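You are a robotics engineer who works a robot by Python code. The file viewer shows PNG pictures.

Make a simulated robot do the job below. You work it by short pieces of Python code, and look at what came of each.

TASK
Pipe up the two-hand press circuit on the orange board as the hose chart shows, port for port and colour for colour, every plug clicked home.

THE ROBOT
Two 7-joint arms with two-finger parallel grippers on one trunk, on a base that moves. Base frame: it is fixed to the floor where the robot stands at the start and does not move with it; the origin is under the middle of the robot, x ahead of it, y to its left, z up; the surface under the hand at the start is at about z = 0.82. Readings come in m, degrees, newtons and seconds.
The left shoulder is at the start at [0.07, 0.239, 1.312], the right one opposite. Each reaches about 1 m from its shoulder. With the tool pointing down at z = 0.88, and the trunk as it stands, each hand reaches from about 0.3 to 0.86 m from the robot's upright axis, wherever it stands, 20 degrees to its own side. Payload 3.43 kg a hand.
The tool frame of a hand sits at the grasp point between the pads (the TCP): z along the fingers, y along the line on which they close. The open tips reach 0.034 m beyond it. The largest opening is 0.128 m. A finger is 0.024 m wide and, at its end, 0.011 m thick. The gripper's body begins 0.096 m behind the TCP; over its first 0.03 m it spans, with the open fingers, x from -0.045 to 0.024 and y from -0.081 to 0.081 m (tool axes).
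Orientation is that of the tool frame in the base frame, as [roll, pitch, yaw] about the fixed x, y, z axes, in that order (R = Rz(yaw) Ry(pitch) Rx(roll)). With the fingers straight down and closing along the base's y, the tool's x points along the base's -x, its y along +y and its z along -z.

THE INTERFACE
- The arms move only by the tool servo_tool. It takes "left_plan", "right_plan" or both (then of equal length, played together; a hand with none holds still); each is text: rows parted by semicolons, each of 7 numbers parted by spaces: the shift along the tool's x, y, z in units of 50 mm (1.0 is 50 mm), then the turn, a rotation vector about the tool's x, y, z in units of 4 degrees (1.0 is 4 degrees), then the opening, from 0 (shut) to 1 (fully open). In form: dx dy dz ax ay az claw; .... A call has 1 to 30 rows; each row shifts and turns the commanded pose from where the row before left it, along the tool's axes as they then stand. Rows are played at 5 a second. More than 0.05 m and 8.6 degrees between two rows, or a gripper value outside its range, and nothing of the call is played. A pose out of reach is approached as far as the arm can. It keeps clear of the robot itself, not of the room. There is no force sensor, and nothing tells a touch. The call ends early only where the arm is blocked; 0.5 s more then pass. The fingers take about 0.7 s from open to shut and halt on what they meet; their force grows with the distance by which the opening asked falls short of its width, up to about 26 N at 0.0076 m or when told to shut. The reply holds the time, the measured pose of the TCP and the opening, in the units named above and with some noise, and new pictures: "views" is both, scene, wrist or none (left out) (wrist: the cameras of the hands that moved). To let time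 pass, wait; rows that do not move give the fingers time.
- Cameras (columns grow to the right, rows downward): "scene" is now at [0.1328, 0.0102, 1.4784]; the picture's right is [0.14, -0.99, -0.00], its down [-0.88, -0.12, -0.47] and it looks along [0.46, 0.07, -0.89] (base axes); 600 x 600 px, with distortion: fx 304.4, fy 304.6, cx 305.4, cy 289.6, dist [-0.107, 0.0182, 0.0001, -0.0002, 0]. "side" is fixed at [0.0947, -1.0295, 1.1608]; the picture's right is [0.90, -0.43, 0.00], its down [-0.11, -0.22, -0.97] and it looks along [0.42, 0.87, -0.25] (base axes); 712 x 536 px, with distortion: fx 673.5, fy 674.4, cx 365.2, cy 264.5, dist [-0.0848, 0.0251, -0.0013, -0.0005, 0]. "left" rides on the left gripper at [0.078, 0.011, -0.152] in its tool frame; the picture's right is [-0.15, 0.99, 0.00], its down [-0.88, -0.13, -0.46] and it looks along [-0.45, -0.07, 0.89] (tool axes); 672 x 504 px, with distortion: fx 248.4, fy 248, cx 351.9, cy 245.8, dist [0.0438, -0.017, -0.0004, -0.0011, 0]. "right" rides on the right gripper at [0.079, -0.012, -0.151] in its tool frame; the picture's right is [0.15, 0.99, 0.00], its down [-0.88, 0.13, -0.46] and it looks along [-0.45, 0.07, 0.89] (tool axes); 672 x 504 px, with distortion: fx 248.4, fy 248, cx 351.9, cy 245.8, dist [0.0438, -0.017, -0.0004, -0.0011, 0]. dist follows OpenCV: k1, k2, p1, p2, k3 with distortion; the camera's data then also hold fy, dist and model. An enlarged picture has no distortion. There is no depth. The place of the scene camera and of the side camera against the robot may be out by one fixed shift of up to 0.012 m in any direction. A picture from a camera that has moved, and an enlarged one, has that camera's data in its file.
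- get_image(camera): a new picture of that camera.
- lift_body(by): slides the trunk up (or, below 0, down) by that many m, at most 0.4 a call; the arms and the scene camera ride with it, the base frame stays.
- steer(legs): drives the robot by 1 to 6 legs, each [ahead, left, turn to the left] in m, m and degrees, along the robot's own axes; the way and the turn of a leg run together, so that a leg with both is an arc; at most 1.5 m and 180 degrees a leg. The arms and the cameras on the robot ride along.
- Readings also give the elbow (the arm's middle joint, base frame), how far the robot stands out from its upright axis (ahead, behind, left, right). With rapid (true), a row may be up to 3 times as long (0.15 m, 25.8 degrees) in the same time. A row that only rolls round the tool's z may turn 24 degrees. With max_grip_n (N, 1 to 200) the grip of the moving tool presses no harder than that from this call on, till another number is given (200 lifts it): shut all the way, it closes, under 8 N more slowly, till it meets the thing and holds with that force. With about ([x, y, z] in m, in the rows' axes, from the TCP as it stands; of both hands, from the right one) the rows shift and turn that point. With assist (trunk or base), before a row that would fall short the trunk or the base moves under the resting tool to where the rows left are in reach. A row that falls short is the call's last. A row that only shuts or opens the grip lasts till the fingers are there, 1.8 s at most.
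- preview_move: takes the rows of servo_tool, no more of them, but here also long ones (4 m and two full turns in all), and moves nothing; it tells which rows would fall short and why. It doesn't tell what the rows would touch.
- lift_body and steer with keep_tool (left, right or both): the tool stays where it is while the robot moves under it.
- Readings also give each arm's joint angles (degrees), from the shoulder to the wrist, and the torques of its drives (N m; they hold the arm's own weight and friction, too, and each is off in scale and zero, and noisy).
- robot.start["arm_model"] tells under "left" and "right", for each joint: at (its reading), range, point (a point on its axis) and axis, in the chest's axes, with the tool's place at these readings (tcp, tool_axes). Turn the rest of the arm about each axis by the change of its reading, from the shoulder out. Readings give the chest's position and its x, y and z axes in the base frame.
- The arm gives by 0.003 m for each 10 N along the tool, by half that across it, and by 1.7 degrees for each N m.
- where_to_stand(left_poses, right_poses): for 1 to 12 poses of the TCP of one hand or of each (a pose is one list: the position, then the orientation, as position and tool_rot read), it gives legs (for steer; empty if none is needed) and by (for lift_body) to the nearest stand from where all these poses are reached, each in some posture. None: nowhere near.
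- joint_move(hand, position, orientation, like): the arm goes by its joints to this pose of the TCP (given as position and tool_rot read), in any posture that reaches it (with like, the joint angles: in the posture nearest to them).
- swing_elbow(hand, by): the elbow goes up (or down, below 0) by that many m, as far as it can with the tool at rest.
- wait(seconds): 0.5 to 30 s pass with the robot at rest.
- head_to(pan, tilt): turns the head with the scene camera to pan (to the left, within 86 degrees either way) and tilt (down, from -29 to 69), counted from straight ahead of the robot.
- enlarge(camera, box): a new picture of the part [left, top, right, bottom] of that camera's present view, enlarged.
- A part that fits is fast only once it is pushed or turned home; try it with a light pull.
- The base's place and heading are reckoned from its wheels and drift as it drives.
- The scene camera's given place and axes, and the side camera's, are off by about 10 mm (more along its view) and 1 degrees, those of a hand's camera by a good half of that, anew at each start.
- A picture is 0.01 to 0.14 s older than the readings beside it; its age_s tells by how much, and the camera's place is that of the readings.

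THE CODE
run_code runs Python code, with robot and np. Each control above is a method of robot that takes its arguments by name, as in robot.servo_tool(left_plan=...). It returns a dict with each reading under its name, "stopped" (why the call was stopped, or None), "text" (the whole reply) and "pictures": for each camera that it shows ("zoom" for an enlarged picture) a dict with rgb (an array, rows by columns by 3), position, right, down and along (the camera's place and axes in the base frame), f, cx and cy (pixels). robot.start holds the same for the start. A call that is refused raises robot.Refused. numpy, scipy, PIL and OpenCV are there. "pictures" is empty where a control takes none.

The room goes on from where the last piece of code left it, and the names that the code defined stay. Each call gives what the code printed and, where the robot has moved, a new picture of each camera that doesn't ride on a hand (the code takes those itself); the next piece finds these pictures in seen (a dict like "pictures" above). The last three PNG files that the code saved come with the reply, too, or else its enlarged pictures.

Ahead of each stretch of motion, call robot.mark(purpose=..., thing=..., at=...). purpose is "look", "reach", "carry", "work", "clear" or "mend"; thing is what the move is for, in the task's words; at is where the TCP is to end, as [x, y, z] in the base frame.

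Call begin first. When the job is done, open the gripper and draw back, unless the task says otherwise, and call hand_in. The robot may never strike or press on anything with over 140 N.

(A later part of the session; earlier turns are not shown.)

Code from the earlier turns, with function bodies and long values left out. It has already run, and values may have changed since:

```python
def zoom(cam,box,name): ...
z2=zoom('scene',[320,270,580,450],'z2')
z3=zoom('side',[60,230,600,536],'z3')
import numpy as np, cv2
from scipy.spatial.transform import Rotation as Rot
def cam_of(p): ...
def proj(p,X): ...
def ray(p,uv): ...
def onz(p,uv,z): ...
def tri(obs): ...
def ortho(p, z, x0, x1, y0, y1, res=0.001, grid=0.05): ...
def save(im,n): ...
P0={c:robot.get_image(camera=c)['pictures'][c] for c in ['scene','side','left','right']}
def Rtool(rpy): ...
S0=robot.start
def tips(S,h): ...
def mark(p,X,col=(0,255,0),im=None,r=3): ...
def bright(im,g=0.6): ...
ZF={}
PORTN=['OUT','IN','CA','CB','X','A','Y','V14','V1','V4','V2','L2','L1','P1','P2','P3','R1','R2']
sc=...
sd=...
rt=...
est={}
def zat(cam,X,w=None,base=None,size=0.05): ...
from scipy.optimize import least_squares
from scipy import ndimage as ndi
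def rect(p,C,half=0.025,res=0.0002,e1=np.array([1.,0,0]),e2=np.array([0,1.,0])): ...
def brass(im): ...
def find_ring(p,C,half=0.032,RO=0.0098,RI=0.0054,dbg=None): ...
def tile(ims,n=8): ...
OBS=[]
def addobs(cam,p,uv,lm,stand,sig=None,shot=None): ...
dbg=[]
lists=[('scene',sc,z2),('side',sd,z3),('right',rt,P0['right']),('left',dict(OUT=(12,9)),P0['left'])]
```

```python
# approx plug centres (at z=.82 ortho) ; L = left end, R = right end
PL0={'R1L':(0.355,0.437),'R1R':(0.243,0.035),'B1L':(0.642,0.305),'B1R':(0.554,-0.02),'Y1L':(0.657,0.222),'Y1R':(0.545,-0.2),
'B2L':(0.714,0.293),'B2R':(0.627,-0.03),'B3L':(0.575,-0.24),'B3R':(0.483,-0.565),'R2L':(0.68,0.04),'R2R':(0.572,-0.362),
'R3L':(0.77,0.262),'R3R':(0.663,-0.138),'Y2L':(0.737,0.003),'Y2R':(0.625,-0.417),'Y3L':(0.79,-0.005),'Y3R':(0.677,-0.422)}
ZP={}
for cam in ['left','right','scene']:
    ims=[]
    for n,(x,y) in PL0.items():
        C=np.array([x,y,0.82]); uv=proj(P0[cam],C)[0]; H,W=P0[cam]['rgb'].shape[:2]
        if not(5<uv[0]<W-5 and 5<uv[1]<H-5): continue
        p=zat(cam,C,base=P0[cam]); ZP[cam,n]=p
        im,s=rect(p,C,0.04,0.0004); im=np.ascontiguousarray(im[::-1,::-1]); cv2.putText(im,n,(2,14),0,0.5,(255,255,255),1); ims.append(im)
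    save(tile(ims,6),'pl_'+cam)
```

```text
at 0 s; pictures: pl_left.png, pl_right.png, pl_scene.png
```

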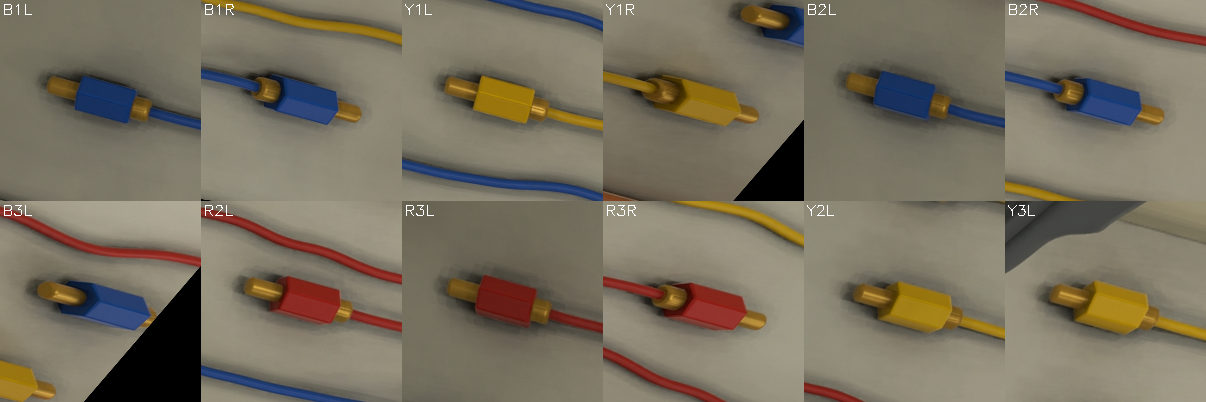

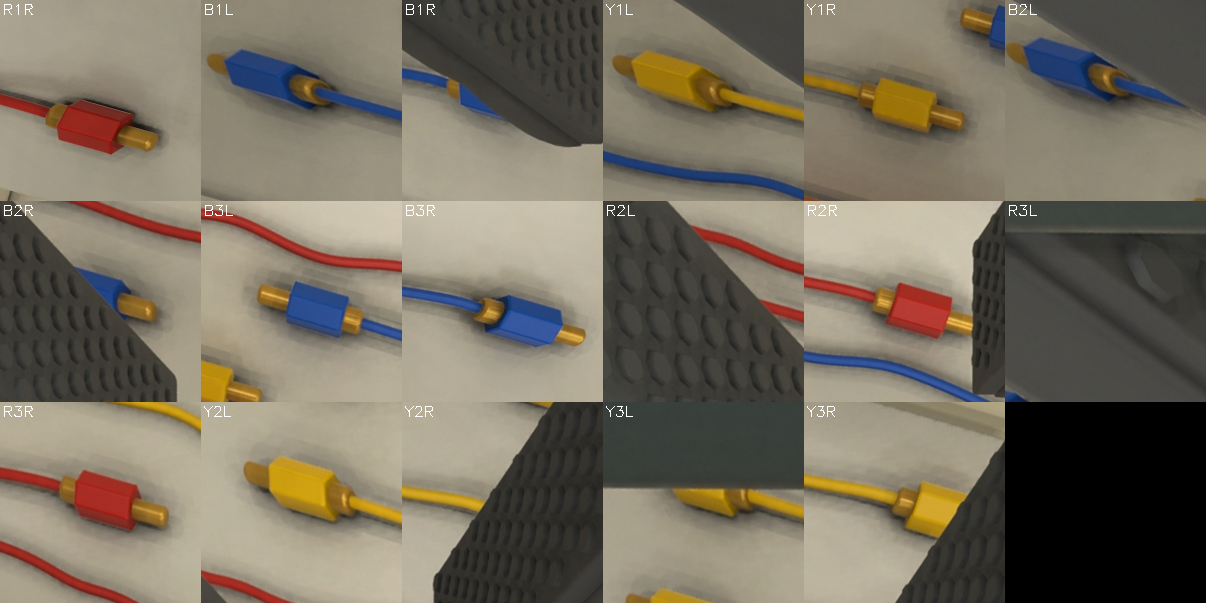

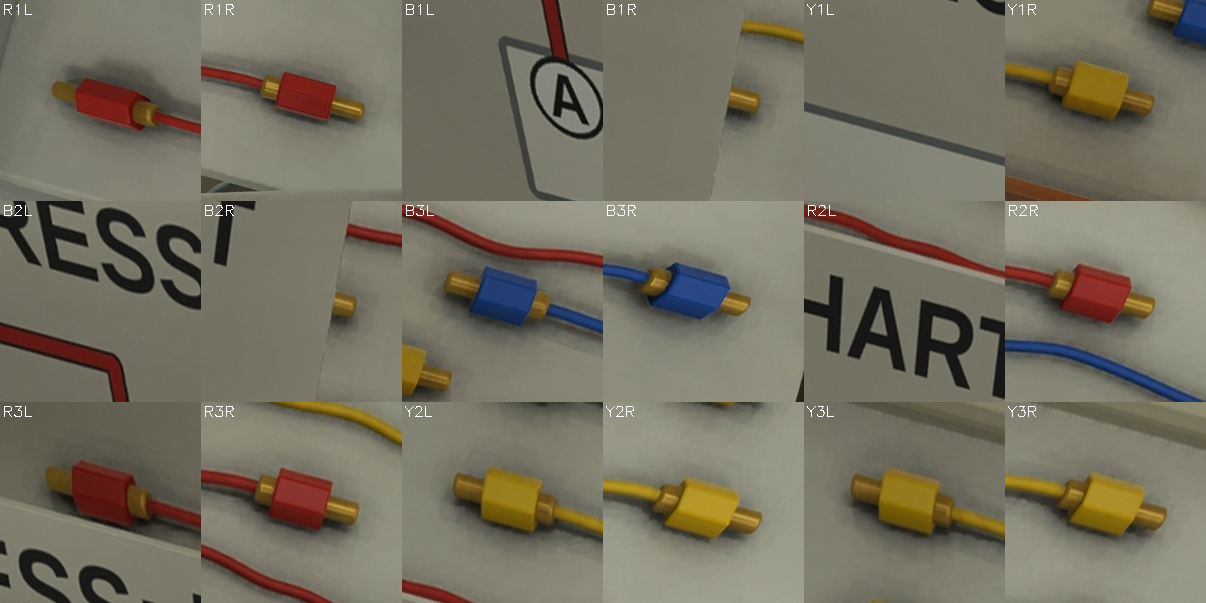

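```python
DIM=dict(Lb=0.022,AF=0.016,rp=0.0036,Lp=0.0135,rf=0.0048,Lf=0.007,rr=0.002)
def plug_parts(D=None):
    D=D or DIM
    a=np.arange(6)*np.pi/3; rv=D['AF']/np.sqrt(3)
    body=np.array([[rv*np.cos(t),rv*np.sin(t),z] for z in(-D['Lb']/2,D['Lb']/2) for t in a])
    a=np.arange(24)*np.pi/12
    z1=D['Lb']/2+D['Lp']; rr=D['rr']
    prof=[(D['rp'],D['Lb']/2)]+[(D['rp']-rr+rr*np.cos(t),z1-rr+rr*np.sin(t)) for t in np.linspace(0,np.pi/2,5)]
    pin=np.array([[r*np.cos(t),r*np.sin(t),z] for r,z in prof for t in a])
    z0=-D['Lb']/2
    fer=np.array([[r*np.cos(t),r*np.sin(t),z] for r,z in[(D['rf'],z0),(D['rf'],z0-D['Lf']+0.001),(D['rf']-0.001,z0-D['Lf'])] for t in a])
    hose=np.array([[0.0028*np.cos(t),0.0028*np.sin(t),z] for z in(z0-D['Lf'],z0-D['Lf']-0.008) for t in a])
    return [body,pin,fer,hose]
# plug frame: z = toward the tip, x = a vertex of the hex
def plugR(axis,vert=(0,0,1)):
    z=np.array(axis,float); z/=np.linalg.norm(z); x=np.array(vert,float); x-=z*(x@z); x/=np.linalg.norm(x)
    return np.c_[x,np.cross(z,x),z]
def colmask(im,col):
    hsv=cv2.cvtColor(im.astype(np.float32)/255,cv2.COLOR_RGB2HSV); h,s,v=hsv[...,0],hsv[...,1],hsv[...,2]
    if col=='B': return (h>200)&(h<245)&(s>0.35)
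    if col=='R': return ((h<13)|(h>345))&(s>0.42)
    if col=='Y': return (h>36)&(h<60)&(s>0.5)
    if col=='brass': return (h>28)&(h<56)&(s>0.42)
def sil(p,C,R,D=None,step=3.0,occ=()):
    parts=plug_parts(D); H=[];out=[]
    for P in parts:
        uv=proj(p,C+P@R.T).astype(np.float32); idx=cv2.convexHull(uv,returnPoints=False).ravel(); H.append((uv,idx))
    oc=[cv2.convexHull(proj(p,o).astype(np.float32)) for o in occ]
    for k in range(3):
        uv,idx=H[k]; cen=uv.mean(0); acc=step/2
        for i,j in zip(idx,np.roll(idx,-1)):
            e=uv[j]-uv[i]; L=np.linalg.norm(e)
            if L<1e-6: continue
            n=np.array([e[1],-e[0]])/L
            if n@(uv[i]-cen)<0:n=-n
            while acc<L:
                t=acc/L; q=uv[i]+e*t; acc+=step
                if any(cv2.pointPolygonTest(H[m][0][H[m][1]],(float(q[0]),float(q[1])),True)>-2 for m in range(4) if m!=k): continue
                if any(cv2.pointPolygonTest(o,(float(q[0]),float(q[1])),True)>-3 for o in oc): continue
                out.append((k,i,j,t,n[0],n[1]))
            acc-=L
    return np.array(out).reshape(-1,6)
def silX(S,D=None):
    parts=plug_parts(D)
    return np.array([parts[int(k)][int(i)]*(1-t)+parts[int(k)][int(j)]*t for k,i,j,t in S[:,:4]]).reshape(-1,3)
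def edges(p,C,R,col,rng,D=None,occ=()):
    if '_f' not in p:
        g=cv2.GaussianBlur(p['rgb'],(0,0),0.8); p['_f']=g.astype(np.float32); p['_m']={}; p['_g']=g
    for c_ in (col,'brass'):
        if c_ not in p['_m']: p['_m'][c_]=colmask(p['_g'],c_).astype(np.float32)
    ppm=p['f']/((C-p['position'])@p['along'])/1000
    S=sil(p,C,R,D,step=max(2.0,0.7*ppm),occ=occ)
    if len(S)==0: return S,np.zeros((0,2)),ppm
    uv=proj(p,C+silX(S,D)@R.T); n=S[:,4:6]
    t=np.arange(-np.ceil(rng*ppm)-3,np.ceil(rng*ppm)+3.01,0.5)
    q=uv[:,None,:]+n[:,None,:]*t[None,:,None]
    mp=lambda a:ndi.map_coordinates(a,[q[...,1],q[...,0]],order=1,cval=np.nan)
    M=np.where((S[:,0]==0)[:,None],mp(p['_m'][col]),mp(p['_m']['brass']))
    F=np.stack([mp(p['_f'][...,c]) for c in range(3)],-1)
    Fc=F-F.mean(-1,keepdims=True)*0.7
    G=np.zeros(M.shape); G[:,1:-1]=np.linalg.norm(Fc[:,2:]-Fc[:,:-2],axis=-1)
    W=np.zeros(M.shape); W[:,6:-6]=np.clip(M[:,:-12]-M[:,12:],0,1)
    Sx=np.nan_to_num(G*W)*np.exp(-0.5*(t/(rng*ppm*1.2))**2)
    k=Sx.argmax(1); ok=Sx.max(1)>2.5
    tt=np.array([ (t[max(a-2,0):a+3]*Sx[i,max(a-2,0):a+3]).sum()/(Sx[i,max(a-2,0):a+3].sum()+1e-9) for i,a in enumerate(k)])
    return S[ok],(uv+n*tt[:,None])[ok],ppm
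def fit_plug(ps,C0,R0,col,sp=(0.01,0.01,0.01),sr=(0.2,0.2,0.3),rngs=(4,3,2,1.2,0.7,0.5),occ=(),Fp=np.eye(3),start=None):
    # sp: prior sigmas of the centre along the columns of Fp ; sr: about the plug's axes
    C0=np.array(C0,float); x=np.zeros(6) if start is None else np.array(start,float)
    pose=lambda x:(C0+Fp@x[:3],R0@Rot.from_rotvec(x[3:]).as_matrix())
    for rng in rngs:
        C,R=pose(x); E=[edges(p,C,R,col,rng,occ=occ) for p in ps]; XL=[silX(e[0]) for e in E]
        def fun(x):
            C,R=pose(x); r=[]
            for p,(S,q,ppm),Xl in zip(ps,E,XL):
                if len(S): r.append(((proj(p,C+Xl@R.T)-q)*S[:,4:6]).sum(1)/ppm/max(0.15,rng/6))
            r=np.concatenate(r) if r else np.zeros(0)
            r=np.sign(r)*np.sqrt(np.log1p(r*r))
            return np.r_[r,x[:3]/np.array(sp),x[3:]/np.array(sr)]
        o=least_squares(fun,x,x_scale=[1e-3]*3+[0.05]*3); x=o.x
    C,R=pose(x); n=sum(len(e[0]) for e in E)
    return dict(C=C,R=R,n=n,rms=float(np.sqrt(np.mean(o.fun[:-6]**2))*0.15) if n else 9,x=x,E=E)
def draw_plug(p,C,R,size=220,half=0.03,occ=(),extra=None):
    ppm=p['f']/((C-p['position'])@p['along']); uv=proj(p,C)[0]; h=half*ppm; k=size/(2*h)
    M=np.array([[k,0,-(uv[0]-h)*k],[0,k,-(uv[1]-h)*k]]); im=cv2.warpAffine(p['rgb'],M,(size,size),flags=cv2.INTER_LINEAR)
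    S=sil(p,C,R,step=3/k,occ=occ)
    if len(S):
        for q in proj(p,C+silX(S)@R.T)@M[:,:2].T+M[:,2]:
            a,b=int(round(q[0])),int(round(q[1]))
            if 0<=a<size and 0<=b<size: im[b,a]=(0,255,0)
    if extra is not None:
        for q in proj(p,extra)@M[:,:2].T+M[:,2]:
            if abs(q).max()<5000: cv2.circle(im,(int(round(q[0])),int(round(q[1]))),1,(255,0,255),-1)
    return im
def coarse(p,C,col,half=0.03):
    im,s=rect(p,C,half,0.0005); m=colmask(cv2.GaussianBlur(im,(0,0),0.8),col).astype(np.uint8)
    d=cv2.distanceTransform(m,cv2.DIST_L2,5); A,B=np.meshgrid(s,s,indexing='ij')
    w=d>max(0.7*d.max(),1); l,nl=ndi.label(w)
    cs=[np.array([A[l==k].mean(),B[l==k].mean(),0]) for k in range(1,nl+1)]
    return C+min(cs,key=np.linalg.norm) if cs else C
TH=np.radians(-15.2); Wd=np.array([np.cos(TH),np.sin(TH),0]); Ud=np.array([-np.sin(TH),np.cos(TH),0]); Zd=np.array([0,0,1.])
good={'left':'B1L B1R Y1L Y1R B2L B2R B3L R2L R3L R3R Y2L Y3L','right':'R1R B1L Y1L Y1R B2L B3L B3R R2R R3R Y2L','scene':'R1L R1R Y1R B3L B3R R2R R3L R3R Y2L Y2R Y3L Y3R'}
FP={};ims=[]
for cam,ns in good.items():
    for n in ns.split():
        p=ZP[cam,n]; C=coarse(p,np.array([*PL0[n],0.82]),n[0])
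        f=fit_plug([p],C,plugR(Ud*(1 if n[2]=='L' else -1)),n[0],sp=(0.01,0.01,0.0001),sr=(0.2,0.02,0.05)); FP[cam,n]=f
        print(cam,n,f['C'],np.degrees(f['x'][3:]).round(1),f['n'],round(f['rms'],3)); ims.append(draw_plug(p,f['C'],f['R'],200))
save(tile(ims,7),'z1')
```

```text
left B1L [0.6422 0.3022 0.82  ] [-0.  -0.6  0.6] 77 0.109
left B1R [ 0.5546 -0.0191  0.82  ] [-0.2 -1.3 -1.6] 60 0.133
left Y1L [0.6572 0.2213 0.82  ] [ 0.2 -3.1  1.4] 116 0.101
left Y1R [ 0.5461 -0.1953  0.82  ] [-1.9  1.4  3.4] 102 0.141
left B2L [0.7157 0.2921 0.82  ] [ 0.1 -0.7 -7.1] 103 0.102
left B2R [ 0.6271 -0.0282  0.82  ] [-1.1  0.4  4.1] 96 0.118
left B3L [ 0.5745 -0.2403  0.82  ] [ 2.   2.8 -6.8] 79 0.105
left R2L [0.6802 0.0383 0.82  ] [  0.1   0.6 -10.5] 128 0.097
left R3L [0.7698 0.26   0.82  ] [ -0.1  -0.5 -14.6] 140 0.1
left R3R [ 0.6609 -0.1378  0.82  ] [ 0.1 -2.2 14.6] 113 0.092
left Y2L [ 0.7345 -0.0014  0.82  ] [ -0.    0.7 -19.4] 123 0.095
left Y3L [ 0.7868 -0.0076  0.82  ] [ -1.7  -1.2 -23.7] 117 0.094
right R1R [0.2326 0.037  0.82  ] [ -0.7  -0.5 -24.7] 132 0.108
right B1L [0.6499 0.3145 0.82  ] [-0.7  2.7 -4.1] 98 0.161
right Y1L [0.6646 0.232  0.82  ] [ -1.1   0.1 -15.4] 106 0.124
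right Y1R [ 0.5428 -0.1999  0.82  ] [-0.3 -0.2 14.5] 138 0.114
right B2L [0.7301 0.3132 0.82  ] [ -7.5   0.1 -17.2] 53 0.158
right B3L [ 0.5715 -0.2464  0.82  ] [ -1.1   1.6 -20.7] 143 0.068
right B3R [ 0.475  -0.5728  0.82  ] [-1.   0.5 21.1] 140 0.088
right R2R [ 0.5681 -0.3677  0.82  ] [-1.   2.4 22.3] 138 0.095
right R3R [ 0.6637 -0.1408  0.82  ] [-0.5 -1.1 25.8] 126 0.09
right Y2L [0.7425 0.0008 0.82  ] [-0.4  0.9 27.2] 109 0.101
scene R1L [0.3534 0.4319 0.82  ] [-0.2 -2.4 -5.8] 90 0.115
scene R1R [0.2447 0.0337 0.82  ] [-0.3  0.2  4.9] 131 0.097
scene Y1R [ 0.5492 -0.1952  0.82  ] [  0.7  -0.6 -24.3] 114 0.097
scene B3L [ 0.5767 -0.2412  0.82  ] [-1.9 -0.7 23.6] 107 0.093
scene B3R [ 0.4876 -0.5573  0.82  ] [ -3.    1.8 -23.7] 91 0.076
scene R2R [ 0.5754 -0.3568  0.82  ] [ -0.2  -0.  -19.9] 101 0.094
scene R3L [0.7725 0.2591 0.82  ] [-1.8  0.7 12.2] 80 0.094
scene R3R [ 0.6644 -0.1372  0.82  ] [  2.4  -2.2 -18.5] 105 0.09
scene Y2L [ 0.738  -0.0013  0.82  ] [-0.7 -0.3 16.6] 96 0.097
scene Y2R [ 0.623  -0.4151  0.82  ] [ -0.5  -0.1 -16.6] 97 0.091
scene Y3L [ 0.7905 -0.0076  0.82  ] [-0.5 -0.5 15.2] 92 0.075
scene Y3R [ 0.6765 -0.4214  0.82  ] [  0.2  -0.6 -15.2] 92 0.067
at 0 s; pictures: z1.png
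```

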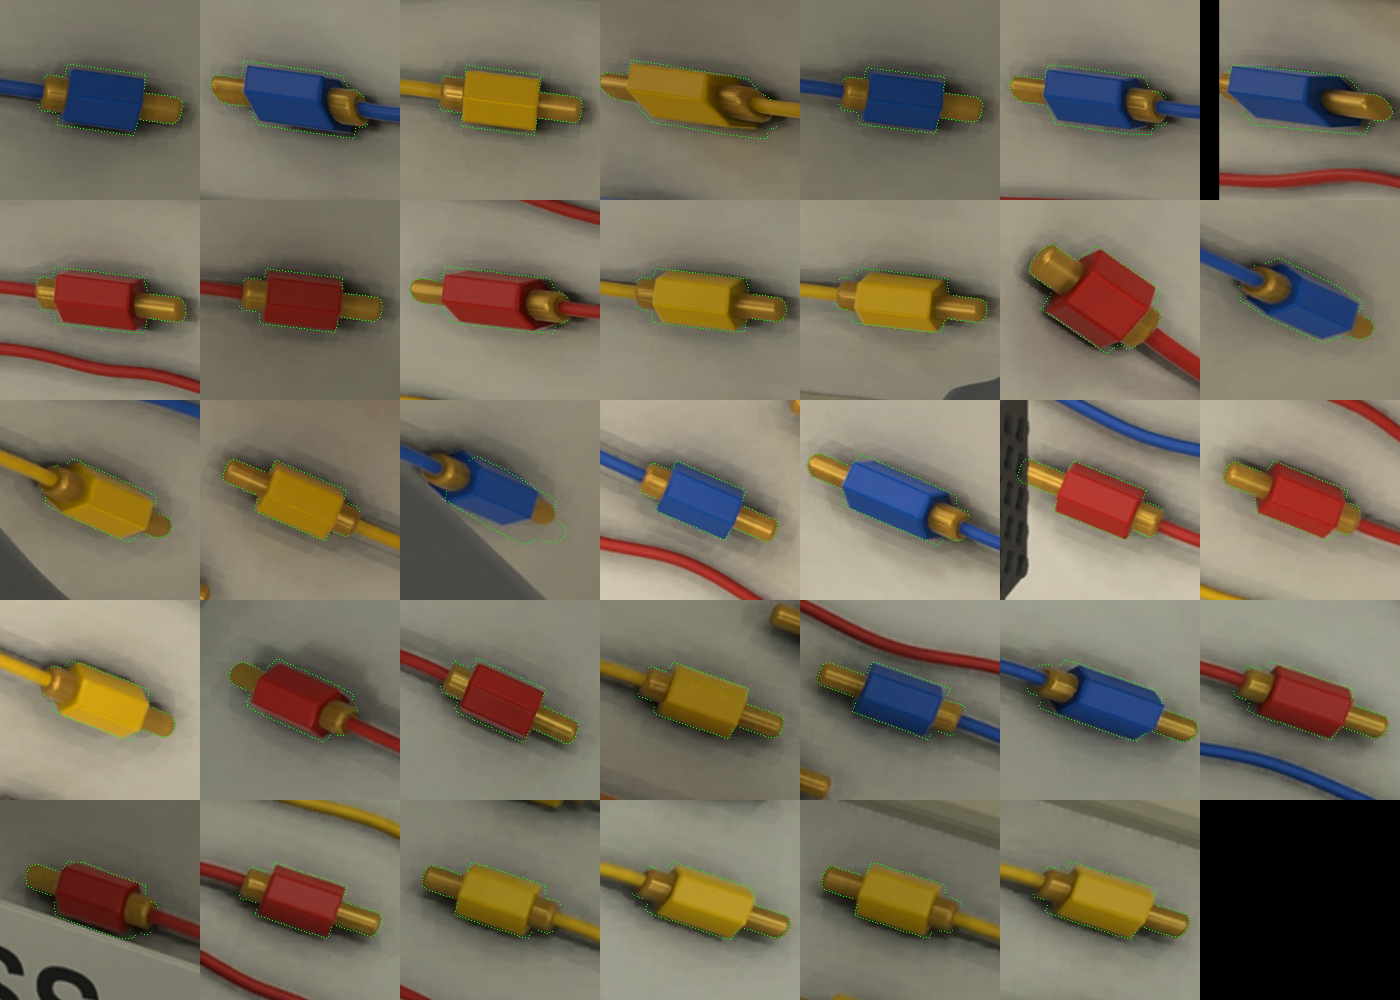

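```python
keys=[k for k in FP if k!=('right','B2L')]
DK=list(DIM)
for it,rng in enumerate((1.5,1.0,0.6)):
    for k in keys:
        n=k[1]; FP[k]['R']=plugR(FP[k]['R'][:,2]*[1,1,0])
    E={k:edges(ZP[k],FP[k]['C'],FP[k]['R'],k[1][0],rng) for k in keys}
    def fun(x):
        D=dict(zip(DK,x[:7])); r=[]
        for i,k in enumerate(keys):
            S,q,ppm=E[k]; d=x[7+3*i:10+3*i]
            R=Rot.from_rotvec([0,0,d[2]]).as_matrix()@FP[k]['R']
            r.append(((proj(ZP[k],FP[k]['C']+[d[0],d[1],0]+silX(S,D)@R.T)-q)*S[:,4:6]).sum(1)/ppm/0.15)
        return np.concatenate(r)
    o=least_squares(fun,np.r_[[DIM[k] for k in DK],np.zeros(3*len(keys))],loss='soft_l1',x_scale='jac',max_nfev=6)
    DIM.update(dict(zip(DK,o.x[:7])))
    for i,k in enumerate(keys):
        d=o.x[7+3*i:10+3*i]; FP[k]['C']=FP[k]['C']+[d[0],d[1],0]; FP[k]['R']=Rot.from_rotvec([0,0,d[2]]).as_matrix()@FP[k]['R']
    print({k:round(v*1000,2) for k,v in DIM.items()},np.std(o.fun)*0.15)
save(tile([draw_plug(ZP[k],FP[k]['C'],FP[k]['R'],200) for k in keys],7),'z1')
for k in keys: print(k,FP[k]['C'],np.degrees(np.arctan2(-FP[k]['R'][0,2]*np.sign(FP[k]['R'][1,2]),abs(FP[k]['R'][1,2]))).round(1))
```

```text
{'Lb': np.float64(21.85), 'AF': np.float64(13.85), 'rp': np.float64(3.57), 'Lp': np.float64(13.49), 'rf': np.float64(4.56), 'Lf': np.float64(6.73), 'rr': np.float64(1.99)} 0.27656834567739735
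{'Lb': np.float64(21.47), 'AF': np.float64(13.66), 'rp': np.float64(3.51), 'Lp': np.float64(13.1), 'rf': np.float64(4.44), 'Lf': np.float64(7.23), 'rr': np.float64(1.54)} 0.2060293815340293
{'Lb': np.float64(21.41), 'AF': np.float64(13.65), 'rp': np.float64(3.51), 'Lp': np.float64(13.09), 'rf': np.float64(4.44), 'Lf': np.float64(7.29), 'rr': np.float64(1.54)} 0.13383773277161223
('left', 'B1L') [0.6423 0.3027 0.82  ] -15.3
('left', 'B1R') [ 0.5545 -0.0192  0.82  ] -15.3
('left', 'Y1L') [0.6573 0.2217 0.82  ] -15.0
('left', 'Y1R') [ 0.5452 -0.1961  0.82  ] -15.2
('left', 'B2L') [0.7157 0.2926 0.82  ] -15.4
('left', 'B2R') [ 0.6266 -0.0288  0.82  ] -15.5
('left', 'B3L') [ 0.5736 -0.2407  0.82  ] -15.1
('left', 'R2L') [0.6803 0.0388 0.82  ] -15.3
('left', 'R3L') [0.7699 0.2604 0.82  ] -15.3
('left', 'R3R') [ 0.6609 -0.1376  0.82  ] -15.2
('left', 'Y2L') [ 0.7346 -0.0008  0.82  ] -15.4
('left', 'Y3L') [ 0.7874 -0.007   0.82  ] -15.4
('right', 'R1R') [0.2324 0.0368 0.82  ] -15.7
('right', 'B1L') [0.6506 0.3157 0.82  ] -15.7
('right', 'Y1L') [0.6649 0.232  0.82  ] -15.5
('right', 'Y1R') [ 0.5428 -0.2003  0.82  ] -15.7
('right', 'B3L') [ 0.5717 -0.2461  0.82  ] -16.4
('right', 'B3R') [ 0.475  -0.5733  0.82  ] -16.5
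('right', 'R2R') [ 0.5682 -0.3677  0.82  ] -16.0
('right', 'R3R') [ 0.6637 -0.1412  0.82  ] -16.1
('right', 'Y2L') [0.7425 0.0011 0.82  ] -16.0
('scene', 'R1L') [0.3533 0.4318 0.82  ] -15.3
('scene', 'R1R') [0.2445 0.0332 0.82  ] -15.3
('scene', 'Y1R') [ 0.549  -0.1958  0.82  ] -15.0
('scene', 'B3L') [ 0.577  -0.2405  0.82  ] -16.0
('scene', 'B3R') [ 0.4872 -0.5585  0.82  ] -15.8
('scene', 'R2R') [ 0.5752 -0.3575  0.82  ] -15.3
('scene', 'R3L') [0.7735 0.2598 0.82  ] -15.8
('scene', 'R3R') [ 0.6643 -0.1375  0.82  ] -15.2
('scene', 'Y2L') [ 0.7382 -0.0007  0.82  ] -15.5
('scene', 'Y2R') [ 0.6228 -0.4157  0.82  ] -15.4
('scene', 'Y3L') [ 0.7906 -0.007   0.82  ] -15.3
('scene', 'Y3R') [ 0.6763 -0.422   0.82  ] -15.3
at 0 s; pictures: z1.png
```

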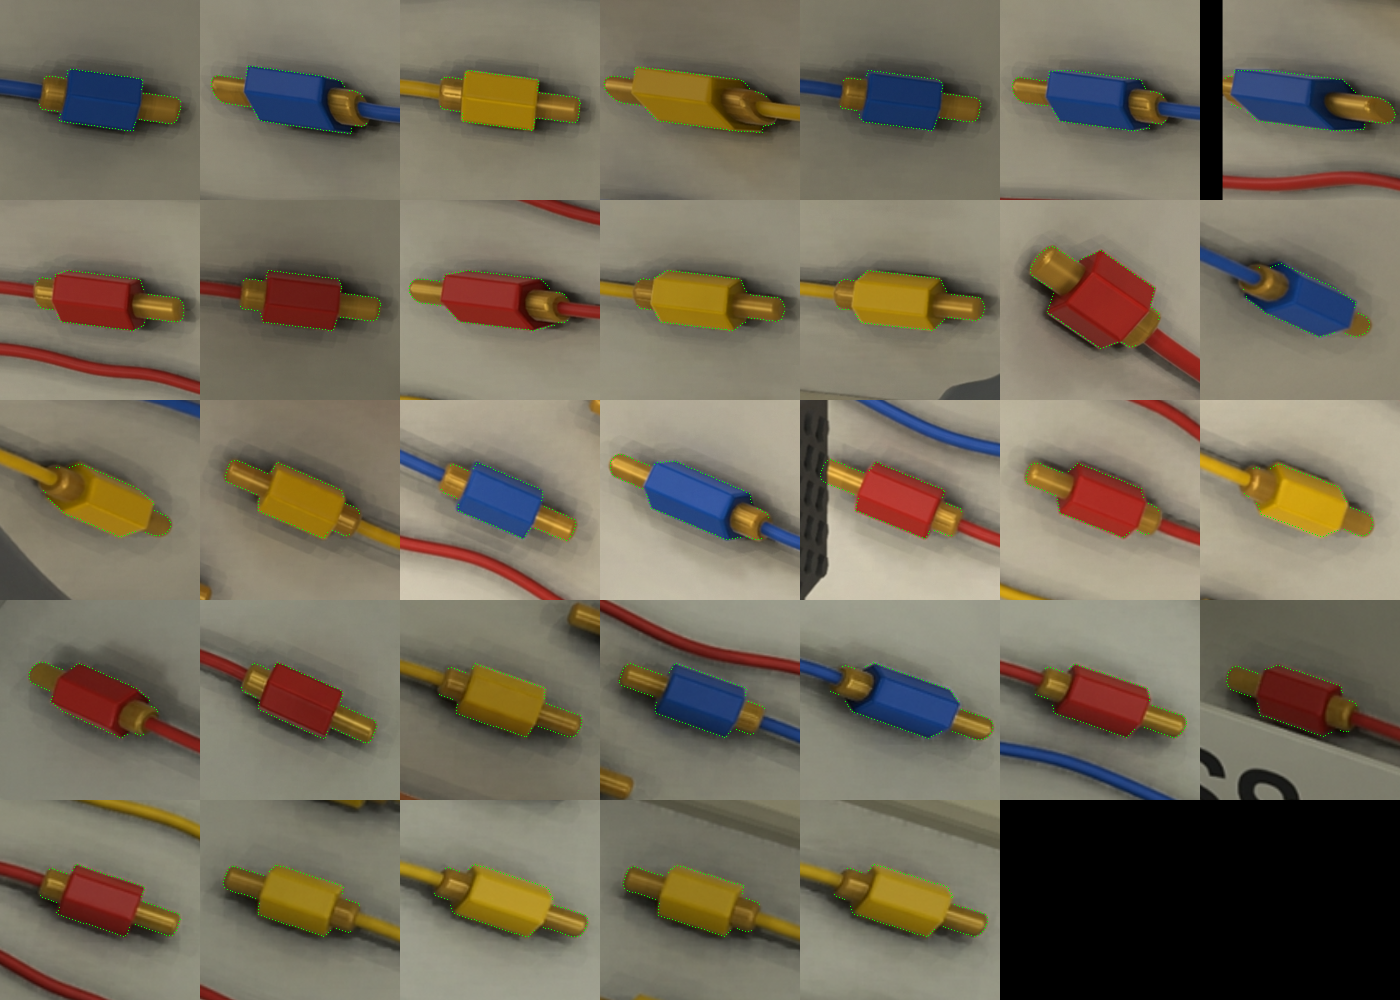

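```python
for k in keys: addobs(k[0],ZP[k],proj(ZP[k],FP[k]['C'])[0],k[1],0,sig=0.0008,shot=(k[0],0))
ZT={}
ims=[]
for cam in ['scene','side']:
    ims=[]
    for h in ['left','right']:
        T=tips(S0,h)
        p=zat(cam,T,base=P0[cam],w=115 if cam=='scene' else 120); ZT[cam,h]=p
        print(cam,h,proj(p,T).round(0).tolist())
        ims.append(mark(p,T,im=bright(p['rgb'],0.5)))
    save(np.hstack(ims),'f_'+cam)
```

```text
scene left [[449.0, 314.0], [439.0, 347.0], [186.0, 289.0], [172.0, 322.0]]
scene right [[476.0, 306.0], [492.0, 362.0], [98.0, 265.0], [104.0, 319.0]]
side left [[471.0, 289.0], [407.0, 291.0], [305.0, 259.0], [246.0, 261.0]]
side right [[535.0, 291.0], [429.0, 294.0], [278.0, 252.0], [182.0, 255.0]]
at 0 s; pictures: f_scene.png, f_side.png
```

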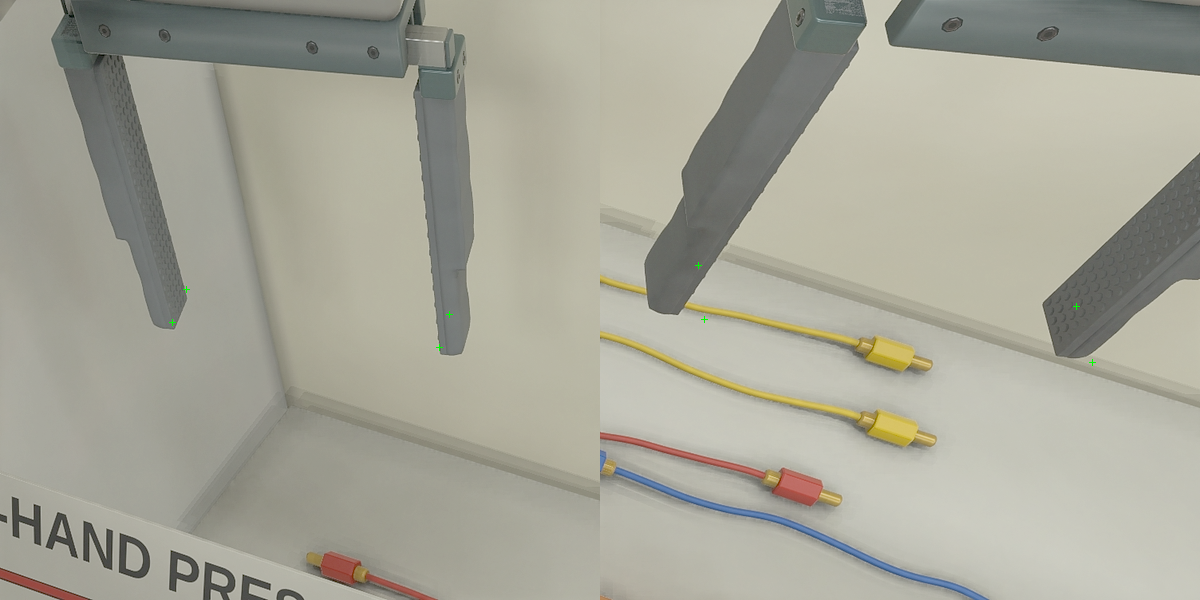

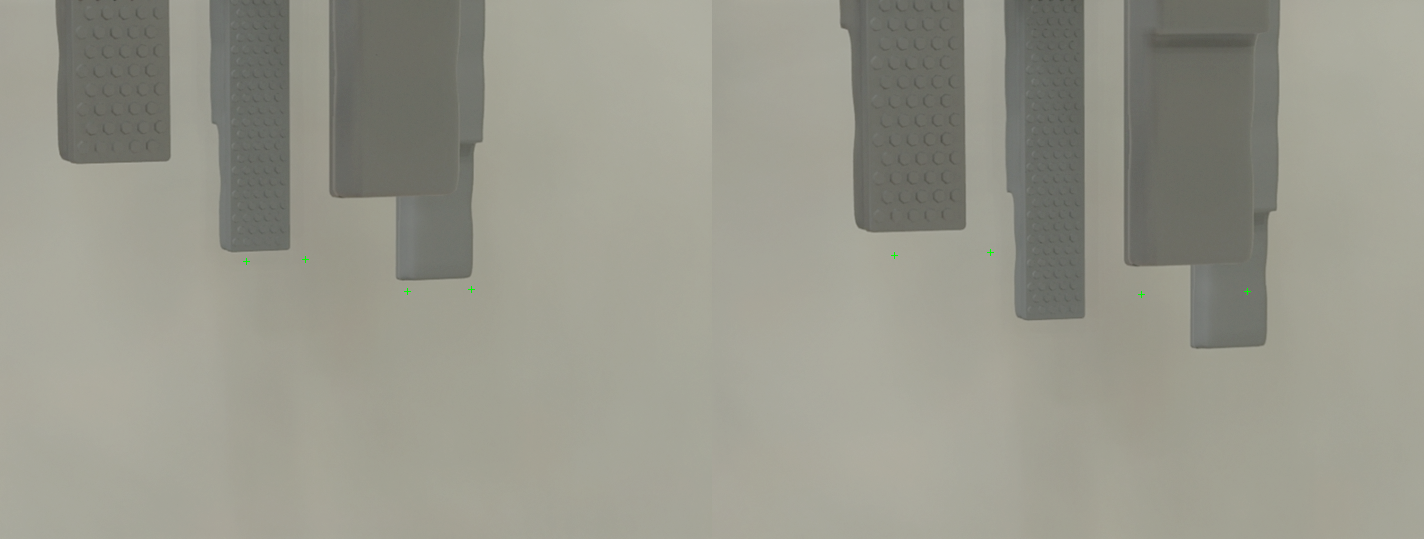

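```python
TL,TR=tips(S0,'left'),tips(S0,'right')
FIX={}
for h,T in(('left',TL),('right',TR)):
    for i in range(4): FIX['tip_%s_%d'%(h,i)]=T[i]
def ft(cam,p,h,i,uv,sig): addobs(cam,p,uv,'tip_%s_%d'%(h,i),0,sig=sig,shot=None if cam==h else (cam,0))
for h,k,a,b in[('left',0,(383,315),(336,166)),('left',2,(354,318),(354,156)),('right',0,(321,292),(321,115)),('right',2,(341,296),(390,138))]:
    ft(h,ZF[h,k],h,k,a,0.003); ft(h,ZF[h,k],h,k+1,b,0.003)
for cam,h,D in[('side','left',{1:(397,279),2:(290,249),3:(231,251)}),('side','right',{1:(413,264),2:(254,229),3:(158,231)}),('scene','left',{1:(440,354),2:(187,297),3:(174,329)}),('scene','right',{0:(443,304),1:(457,357),3:(79,314)})]:
    for i,uv in D.items(): ft(cam,ZT[cam,h],h,i,uv,0.0015 if cam=='side' else 0.003)
for o in OBS:
    if o['cam']=='side' and o['lm'] in PORTN: o['sig']=0.0004
PAR={}  # name -> value ; 
CAMSIG={'left':(0.004,0.008),'right':(0.004,0.008),'scene':(0.012,0.02),'side':(0.012,0.02)}
def apply_corr(cam,R,c,stand,shot,g):
    k=g(('cam',cam))
    if shot is not None and cam!='side': k=k+g(('shot',shot))
    c=c+k[:3]@R; R=Rot.from_rotvec(k[3:]).as_matrix()@R
    if cam!='side' and stand!=0:
        s=g(('stand',stand)); Rz=Rot.from_rotvec([0,0,s[2]]).as_matrix()
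        c=Rz@(c-PIV)+PIV+[s[0],s[1],0]; R=R@Rz.T
    return R,c
PIV=np.array([0.35,-0.25,0])
def lmpos(n,g):
    if n in FIX: return FIX[n]
    if n in PORTN: return np.r_[g(('lm',n)),g('zport')]
    if n[:3] in PL0 and len(n)==3: return np.r_[g(('lm',n)),g('zplug')]
    return g(('lm3',n))
from scipy.sparse import lil_matrix
def BA(obs=None,verbose=True,free=None):
    obs=OBS if obs is None else obs
    PAR.setdefault('zport',np.array([0.865])); PAR.setdefault('zplug',np.array([0.825]))
    deps=[];prior={}
    for o in obs:
        d=[('cam',o['cam'])]; PAR.setdefault(d[0],np.zeros(6)); prior[d[0]]=np.repeat(CAMSIG[o['cam']],3)
        if o['shot'] is not None and o['cam']!='side':
            k=('shot',o['shot']); PAR.setdefault(k,np.zeros(6)); prior[k]=np.repeat([0.0004,0.0015],3); d.append(k)
        if o['cam']!='side' and o['stand']!=0:
            k=('stand',o['stand']); PAR.setdefault(k,np.zeros(3)); prior[k]=np.array([0.03,0.03,0.05]); d.append(k)
        n=o['lm']
        if n not in FIX:
            if n in PORTN or (n in PL0):
                k=('lm',n); z='zport' if n in PORTN else 'zplug'; d+=[k,z]
                if k not in PAR:
                    v=o['v']@o['R']; PAR[k]=(o['c']+v*(PAR[z][0]-o['c'][2])/v[2])[:2]
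            else: d.append(('lm3',n))
        deps.append(d)
    names=list(dict.fromkeys(k for d in deps for k in d))
    if free is not None: names=[k for k in names if free(k)]
    off={};N=0
    for k in names: off[k]=slice(N,N+len(PAR[k])); N+=len(PAR[k])
    x0=np.concatenate([PAR[k] for k in names])
    groups={}
    for i,o in enumerate(obs): groups.setdefault((o['cam'],o['stand'],o['shot'],o['c'].tobytes(),o['R'].tobytes()),[]).append(i)
    V=np.array([o['v'] for o in obs]); SG=np.array([o['sig'] for o in obs])
    e1=np.cross(V,[0,1,0]); e1/=np.linalg.norm(e1,axis=1,keepdims=True); e2=np.cross(V,e1)
    pk=[k for k in prior if k in off]
    lms=list(dict.fromkeys(o['lm'] for o in obs)); li=np.array([lms.index(o['lm']) for o in obs])
    def raw(x):
        g=lambda k:x[off[k]] if k in off else PAR[k]
        L=np.array([lmpos(n,g) for n in lms])[li]; Y=np.zeros((len(obs),3))
        for key,idx in groups.items():
            o=obs[idx[0]]; R,c=apply_corr(o['cam'],o['R'],o['c'],o['stand'],o['shot'],g); Y[idx]=(L[idx]-c)@R.T
        d=np.linalg.norm(Y,axis=1); Y/=d[:,None]
        return np.c_[(Y*e1).sum(1),(Y*e2).sum(1)],d
    def fun(x):
        r=raw(x)[0]/SG[:,None]; r=np.sign(r)*np.sqrt(2*(np.sqrt(1+r*r)-1)+1e-12*r*r)
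        return np.r_[r.ravel(),np.concatenate([x[off[k]]/prior[k] for k in pk])] if pk else r.ravel()
    m=len(fun(x0)); Sp=lil_matrix((m,N),dtype=int)
    for i,d in enumerate(deps):
        for k in d:
            if k in off: Sp[2*i:2*i+2,off[k]]=1
    j=2*len(obs)
    for k in pk:
        for a in range(len(PAR[k])): Sp[j,off[k].start+a]=1; j+=1
    from scipy.optimize._numdiff import approx_derivative,group_columns
    grp=group_columns(Sp); x=x0.copy(); lam=1e-6; f=fun(x)
    for it in range(40):
        J=approx_derivative(fun,x,method='2-point',abs_step=1e-7,f0=f,sparsity=(Sp,grp)); H=(J.T@J).toarray(); b=J.T@f
        while lam<1e6:
            dx=-np.linalg.solve(H+lam*np.diag(np.diag(H))+1e-6*np.eye(N),b); f2=fun(x+dx)
            if f2@f2<=f@f: break
            lam*=10
        done=f@f-f2@f2<1e-3; x=x+dx; f=f2; lam=max(lam/10,1e-9)
        if done: break
    cov=np.linalg.inv(H+1e-6*np.eye(N)); sd_=np.sqrt(np.diag(cov))
    for k in names: PAR[k]=x[off[k]].copy()
    r,d=raw(x); e=np.linalg.norm(r,axis=1)*d*1000
    if verbose:
        for k in names:
            if k in('zport','zplug') or k[0] in('cam','stand'): print(k,(PAR[k]*1000).round(1),'+-',(sd_[off[k]]*1000).round(1))
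        print('cost',f@f,'n',len(obs),'median mm',np.median(e).round(2),'worst',[(obs[i]['cam'],obs[i]['lm'],obs[i]['shot'],e[i].round(1)) for i in np.argsort(-e)[:6]])
    return e
e=BA()
G=lambda k:PAR.get(k,np.zeros(6))
def T_(X): X=np.array(X); return np.stack([X@Wd,X@Ud,X[...,2]],-1)
for n in PORTN+list(PL0): print(n,lmpos(n,G),T_(lmpos(n,G)))
```

```text
('cam', 'scene') [ -2.2   4.  -12.6  -1.5  -6.1  -2.7] +- [2.  1.8 1.4 2.9 2.8 2.3]
zport [863.6] +- [1.]
('cam', 'side') [ 3.3  7.5 17.6 -4.7 -0.8 -3. ] +- [1.8 1.3 3.1 1.  1.7 1.3]
('cam', 'right') [ -0.6   8.2   6.7 -14.3  -0.8   5.5] +- [0.6 0.6 0.8 2.7 2.3 2.1]
('cam', 'left') [-0.7  2.6 -4.   1.1  8.9 -1.8] +- [0.8 0.9 0.9 3.6 3.  2. ]
zplug [826.3] +- [1.3]
cost 31.09643170975498 n 98 median mm 0.07 worst [('scene', 'tip_left_1', ('scene', 0), np.float64(1.7)), ('side', 'tip_right_2', ('side', 0), np.float64(1.3)), ('side', 'tip_right_1', ('side', 0), np.float64(1.3)), ('side', 'tip_left_1', ('side', 0), np.float64(1.2)), ('scene', 'tip_right_0', ('scene', 0), np.float64(1.0)), ('side', 'tip_right_3', ('side', 0), np.float64(1.0))]
OUT [ 0.4733 -0.1258  0.8636] [0.4897 0.0026 0.8636]
IN [ 0.4497 -0.2106  0.8636] [ 0.4891 -0.0853  0.8636]
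CA [ 0.4207 -0.3146  0.8636] [ 0.4885 -0.1933  0.8636]
CB [ 0.3763 -0.4746  0.8636] [ 0.4875 -0.3593  0.8636]
X [ 0.358  -0.1301  0.8636] [ 0.3795 -0.0317  0.8636]
A [ 0.3461 -0.1724  0.8636] [ 0.3792 -0.0757  0.8636]
Y [ 0.3343 -0.2147  0.8636] [ 0.3789 -0.1196  0.8636]
V14 [ 0.3021 -0.3304  0.8636] [ 0.3782 -0.2396  0.8636]
V1 [ 0.2903 -0.3728  0.8636] [ 0.3779 -0.2836  0.8636]
V4 [ 0.2785 -0.4153  0.8636] [ 0.3776 -0.3277  0.8636]
V2 [ 0.2667 -0.4577  0.8636] [ 0.3774 -0.3718  0.8636]
L2 [ 0.2524 -0.11    0.8636] [ 0.2725 -0.04    0.8636]
L1 [ 0.2411 -0.1505  0.8636] [ 0.2721 -0.082   0.8636]
P1 [ 0.2186 -0.2315  0.8636] [ 0.2716 -0.1661  0.8636]
P2 [ 0.2068 -0.2739  0.8636] [ 0.2713 -0.2102  0.8636]
P3 [ 0.195  -0.3164  0.8636] [ 0.2711 -0.2542  0.8636]
R1 [ 0.1725 -0.3971  0.8636] [ 0.2706 -0.338   0.8636]
R2 [ 0.1613 -0.4377  0.8636] [ 0.2704 -0.3801  0.8636]
R1L [0.3479 0.4301 0.8263] [0.2229 0.5063 0.8263]
R1R [0.2369 0.0308 0.8263] [0.2205 0.0918 0.8263]
B1L [0.643  0.2986 0.8263] [0.5422 0.4567 0.8263]
B1R [ 0.5533 -0.0229  0.8263] [0.5399 0.123  0.8263]
Y1L [0.6575 0.2178 0.8263] [0.5774 0.3826 0.8263]
Y1R [ 0.5426 -0.2014  0.8263] [ 0.5764 -0.0521  0.8263]
B2L [0.7161 0.2881 0.8263] [0.6155 0.4658 0.8263]
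B2R [ 0.6255 -0.0329  0.8263] [0.6122 0.1322 0.8263]
B3L [ 0.5709 -0.2462  0.8263] [ 0.6155 -0.0879  0.8263]
B3R [ 0.4789 -0.5675  0.8263] [ 0.611  -0.4221  0.8263]
R2L [0.6795 0.0347 0.8263] [0.6466 0.2117 0.8263]
R2R [ 0.5684 -0.3647  0.8263] [ 0.6442 -0.2029  0.8263]
R3L [0.7699 0.2558 0.8263] [0.6759 0.4487 0.8263]
R3R [ 0.6591 -0.1432  0.8263] [0.6736 0.0346 0.8263]
Y2L [ 0.7338 -0.0055  0.8263] [0.7095 0.187  0.8263]
Y2R [ 0.6165 -0.4238  0.8263] [ 0.706  -0.2473  0.8263]
Y3L [ 0.7866 -0.012   0.8263] [0.7622 0.1946 0.8263]
Y3R [ 0.6706 -0.4304  0.8263] [ 0.76   -0.2395  0.8263]
at 0 s; pictures: none, as the robot has not moved
```

```python
TH=np.radians(-15.55); Wd=np.array([np.cos(TH),np.sin(TH),0]); Ud=np.array([-np.sin(TH),np.cos(TH),0]); RT=np.c_[Wd,Ud,Zd]
STAND=0
def fix(cam,p,stand=None,shot=None):
    R,c,K,d=cam_of(p); R,c=apply_corr(cam,R,c,STAND if stand is None else stand,shot,G)
    q={k:v for k,v in p.items()}; q.update(position=c,right=R[0],down=R[1],along=R[2]); return q
F0={c:fix(c,P0[c]) for c in P0}
def t3(*o):
    X,e=tri([(F0[c],uv) for c,uv in o]); return T_(X),np.array(e)
print('chart TR',t3(('scene',(355,231)),('side',(293,138))))
print('chart BR',t3(('scene',(319,355)),('side',(205,305)),('right',(529,91))))
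print('chart TL',t3(('scene',(156,167)),('side',(278,128))))
for nm,c,uv,z in[('chart BL','scene',(163,291),0.822),('base back R','left',(115,24),0.822),('base back L','left',(443,73),0.822),
 ('corner','left',(421,270),0.82),('back','left',(250,255),0.82),('back','left',(10,228),0.82),('leftwall','left',(447,180),0.82),('leftwall','left',(497,10),0.82),
 ('front','scene',(118,318),0.82),('front','scene',(270,396),0.82),('tableR','right',(117,222),0.82),('tableR','right',(128,5),0.82),('back','right',(117,226),0.82),('back','scene',(570,270),0.82),
 ('boardBL','right',(424,211),0.83),('boardBR','right',(132,78),0.83),('boardFL','scene',(325,397),0.83),('boardFR','side',(66,515),0.83),('chart2','side',(530,507),0.82),('chart2','right',(103,107),0.82),('chart2 b','right',(102,212),0.82)]:
    print(nm,T_(onz(F0[c],uv,z)[0]))
def orthoT(p,z,w0,w1,u0,u1,res=0.001,grid=0.05):
    q=dict(p); 
    for k in('position','right','down','along'): q[k]=T_(p[k])
    return ortho(q,z,w0,w1,u0,u1,res,grid)
zs=fix('side',zoom('side',[0,200,712,536],'tmp'))
save(orthoT(zs,0.82,0.1,0.9,-0.7,0.65),'z1')
zb=zoom('left',[340,190,500,310],'z2')
zb=zoom('right',[0,0,300,260],'z3')
```

```text
chart TR (array([0.4475, 0.0945, 1.0857]), array([0.0011, 0.0011]))
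chart BR (array([0.2999, 0.0897, 0.8295]), array([0.0031, 0.0016, 0.0025]))
chart TL (array([0.4476, 0.5134, 1.0833]), array([0.0007, 0.0007]))
chart BL [0.2925 0.509  0.822 ]
base back R [0.4891 0.0927 0.822 ]
base back L [0.4879 0.5127 0.822 ]
corner [0.798  0.5626 0.82  ]
back [0.8054 0.2353 0.82  ]
back [ 0.8024 -0.178   0.82  ]
leftwall [0.6243 0.5613 0.82  ]
leftwall [0.4187 0.5601 0.82  ]
front [0.1845 0.5726 0.82  ]
front [0.1763 0.1493 0.82  ]
tableR [ 0.7952 -0.4788  0.82  ]
tableR [ 0.4445 -0.4769  0.82  ]
back [ 0.8041 -0.4785  0.82  ]
back [ 0.7942 -0.4773  0.82  ]
boardBL [0.5283 0.0479 0.83  ]
boardBR [ 0.5312 -0.459   0.83  ]
boardFL [0.2193 0.0417 0.83  ]
boardFR [ 0.2189 -0.4611  0.83  ]
chart2 [ 0.5921 -0.5001  0.82  ]
chart2 [ 0.5934 -0.5055  0.82  ]
chart2 b [ 0.7848 -0.5048  0.82  ]
at 0 s; pictures: z1.png, z2.png, z3.png
```

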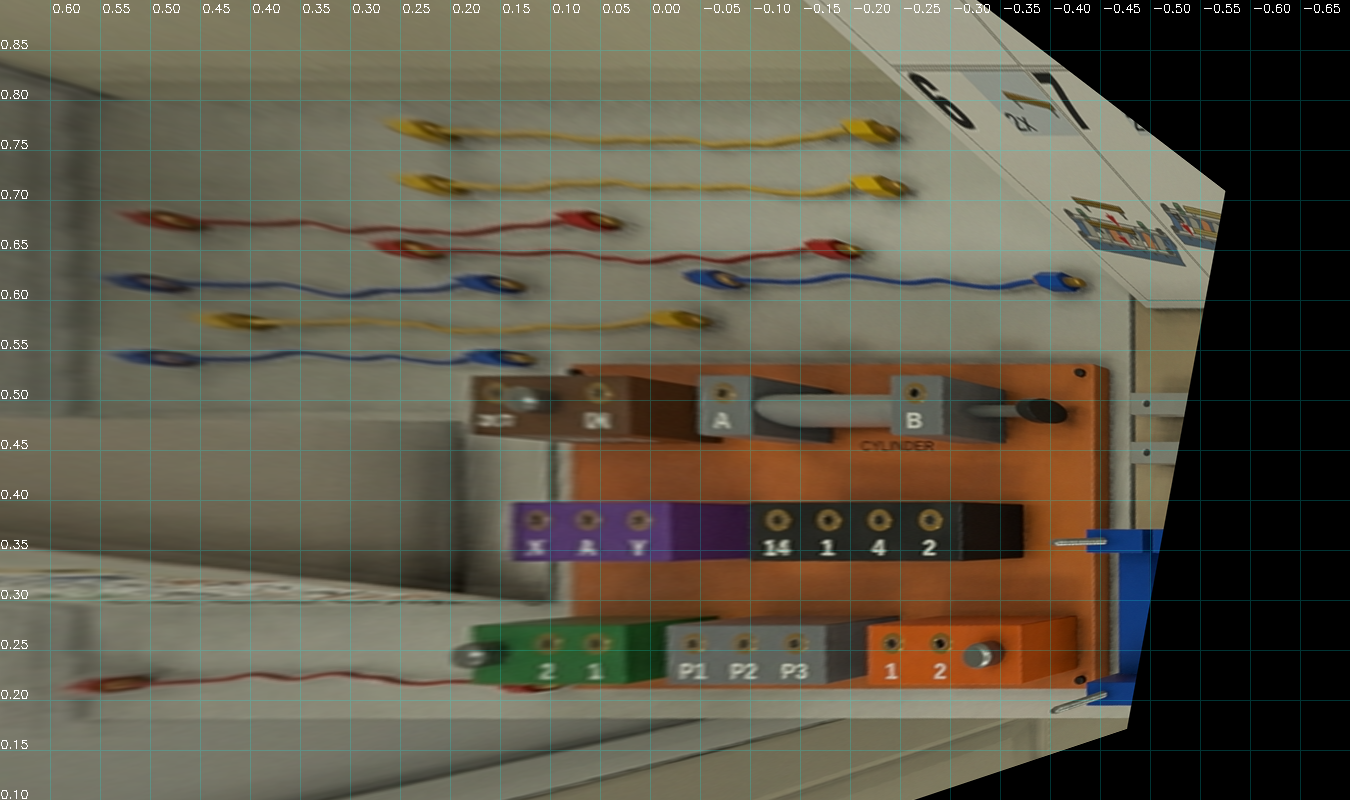

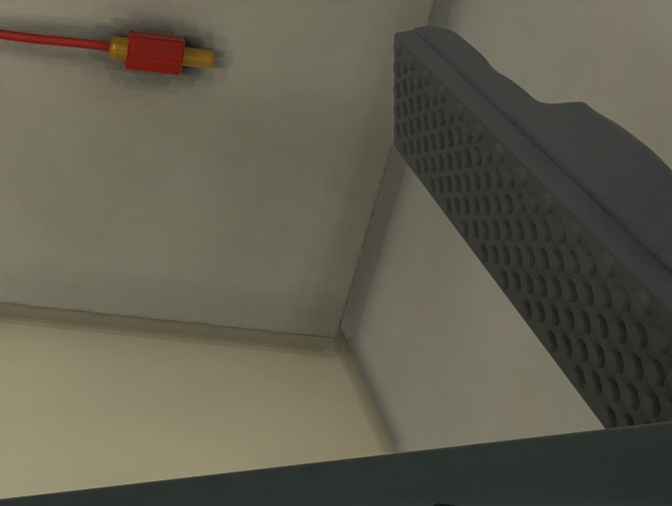

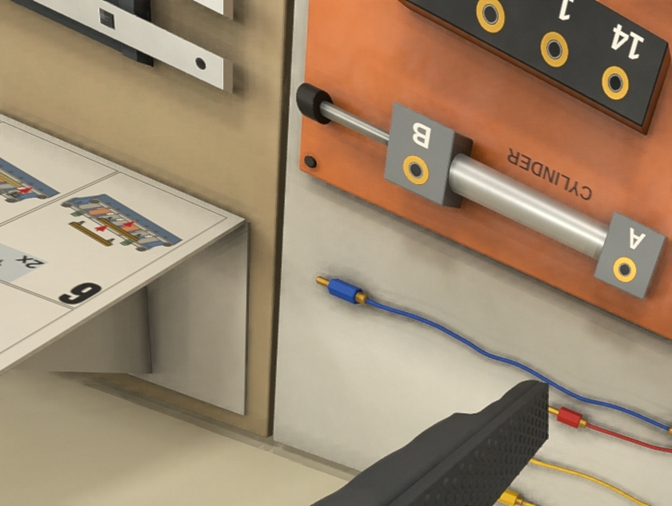

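```python
h1=fix('scene',zoom('scene',[420,20,600,260],'z1'))
h2=fix('scene',zoom('scene',[60,0,300,200],'z2'))
h3=fix('side',zoom('side',[0,0,480,200],'z3'))
def toolpts(S,h,P): return np.array(S[h+'_position'])+np.array(P)@Rtool(S[h+'_tool_rot']).T
def box8(a,b): return np.array([[x,y,z] for x in(a[0],b[0]) for y in(a[1],b[1]) for z in(a[2],b[2])])
def drawbox(im,p,X,col):
    uv=proj(p,X)
    for i in range(8):
        for j in range(i):
            if bin(i^j).count('1')==1 and abs(uv[[i,j]]).max()<5000: cv2.line(im,tuple(uv[i].round().astype(int).tolist()),tuple(uv[j].round().astype(int).tolist()),col,1)
for p,h,n in[(h1,'right','z1'),(h2,'left','z2')]:
    im=bright(p['rgb'],0.7)
    drawbox(im,p,toolpts(S0,h,box8((-0.024,-0.07,-0.112),(0.024,0.07,-0.096))),(0,255,0))
    drawbox(im,p,toolpts(S0,h,box8((-0.045,-0.065,-0.15),(0.024,0.065,-0.112))),(255,255,0))
    s=-1 if h=='right' else 1
    mark(p,toolpts(S0,h,[[0.079,s*0.012,-0.151],[0,0,-0.236],[0,0,-0.181]]),(255,0,0),im,5)
    save(cv2.resize(im,None,fx=1.5,fy=1.5),n)
```

```text
at 0 s; pictures: z3.png, z1.png, z2.png
```

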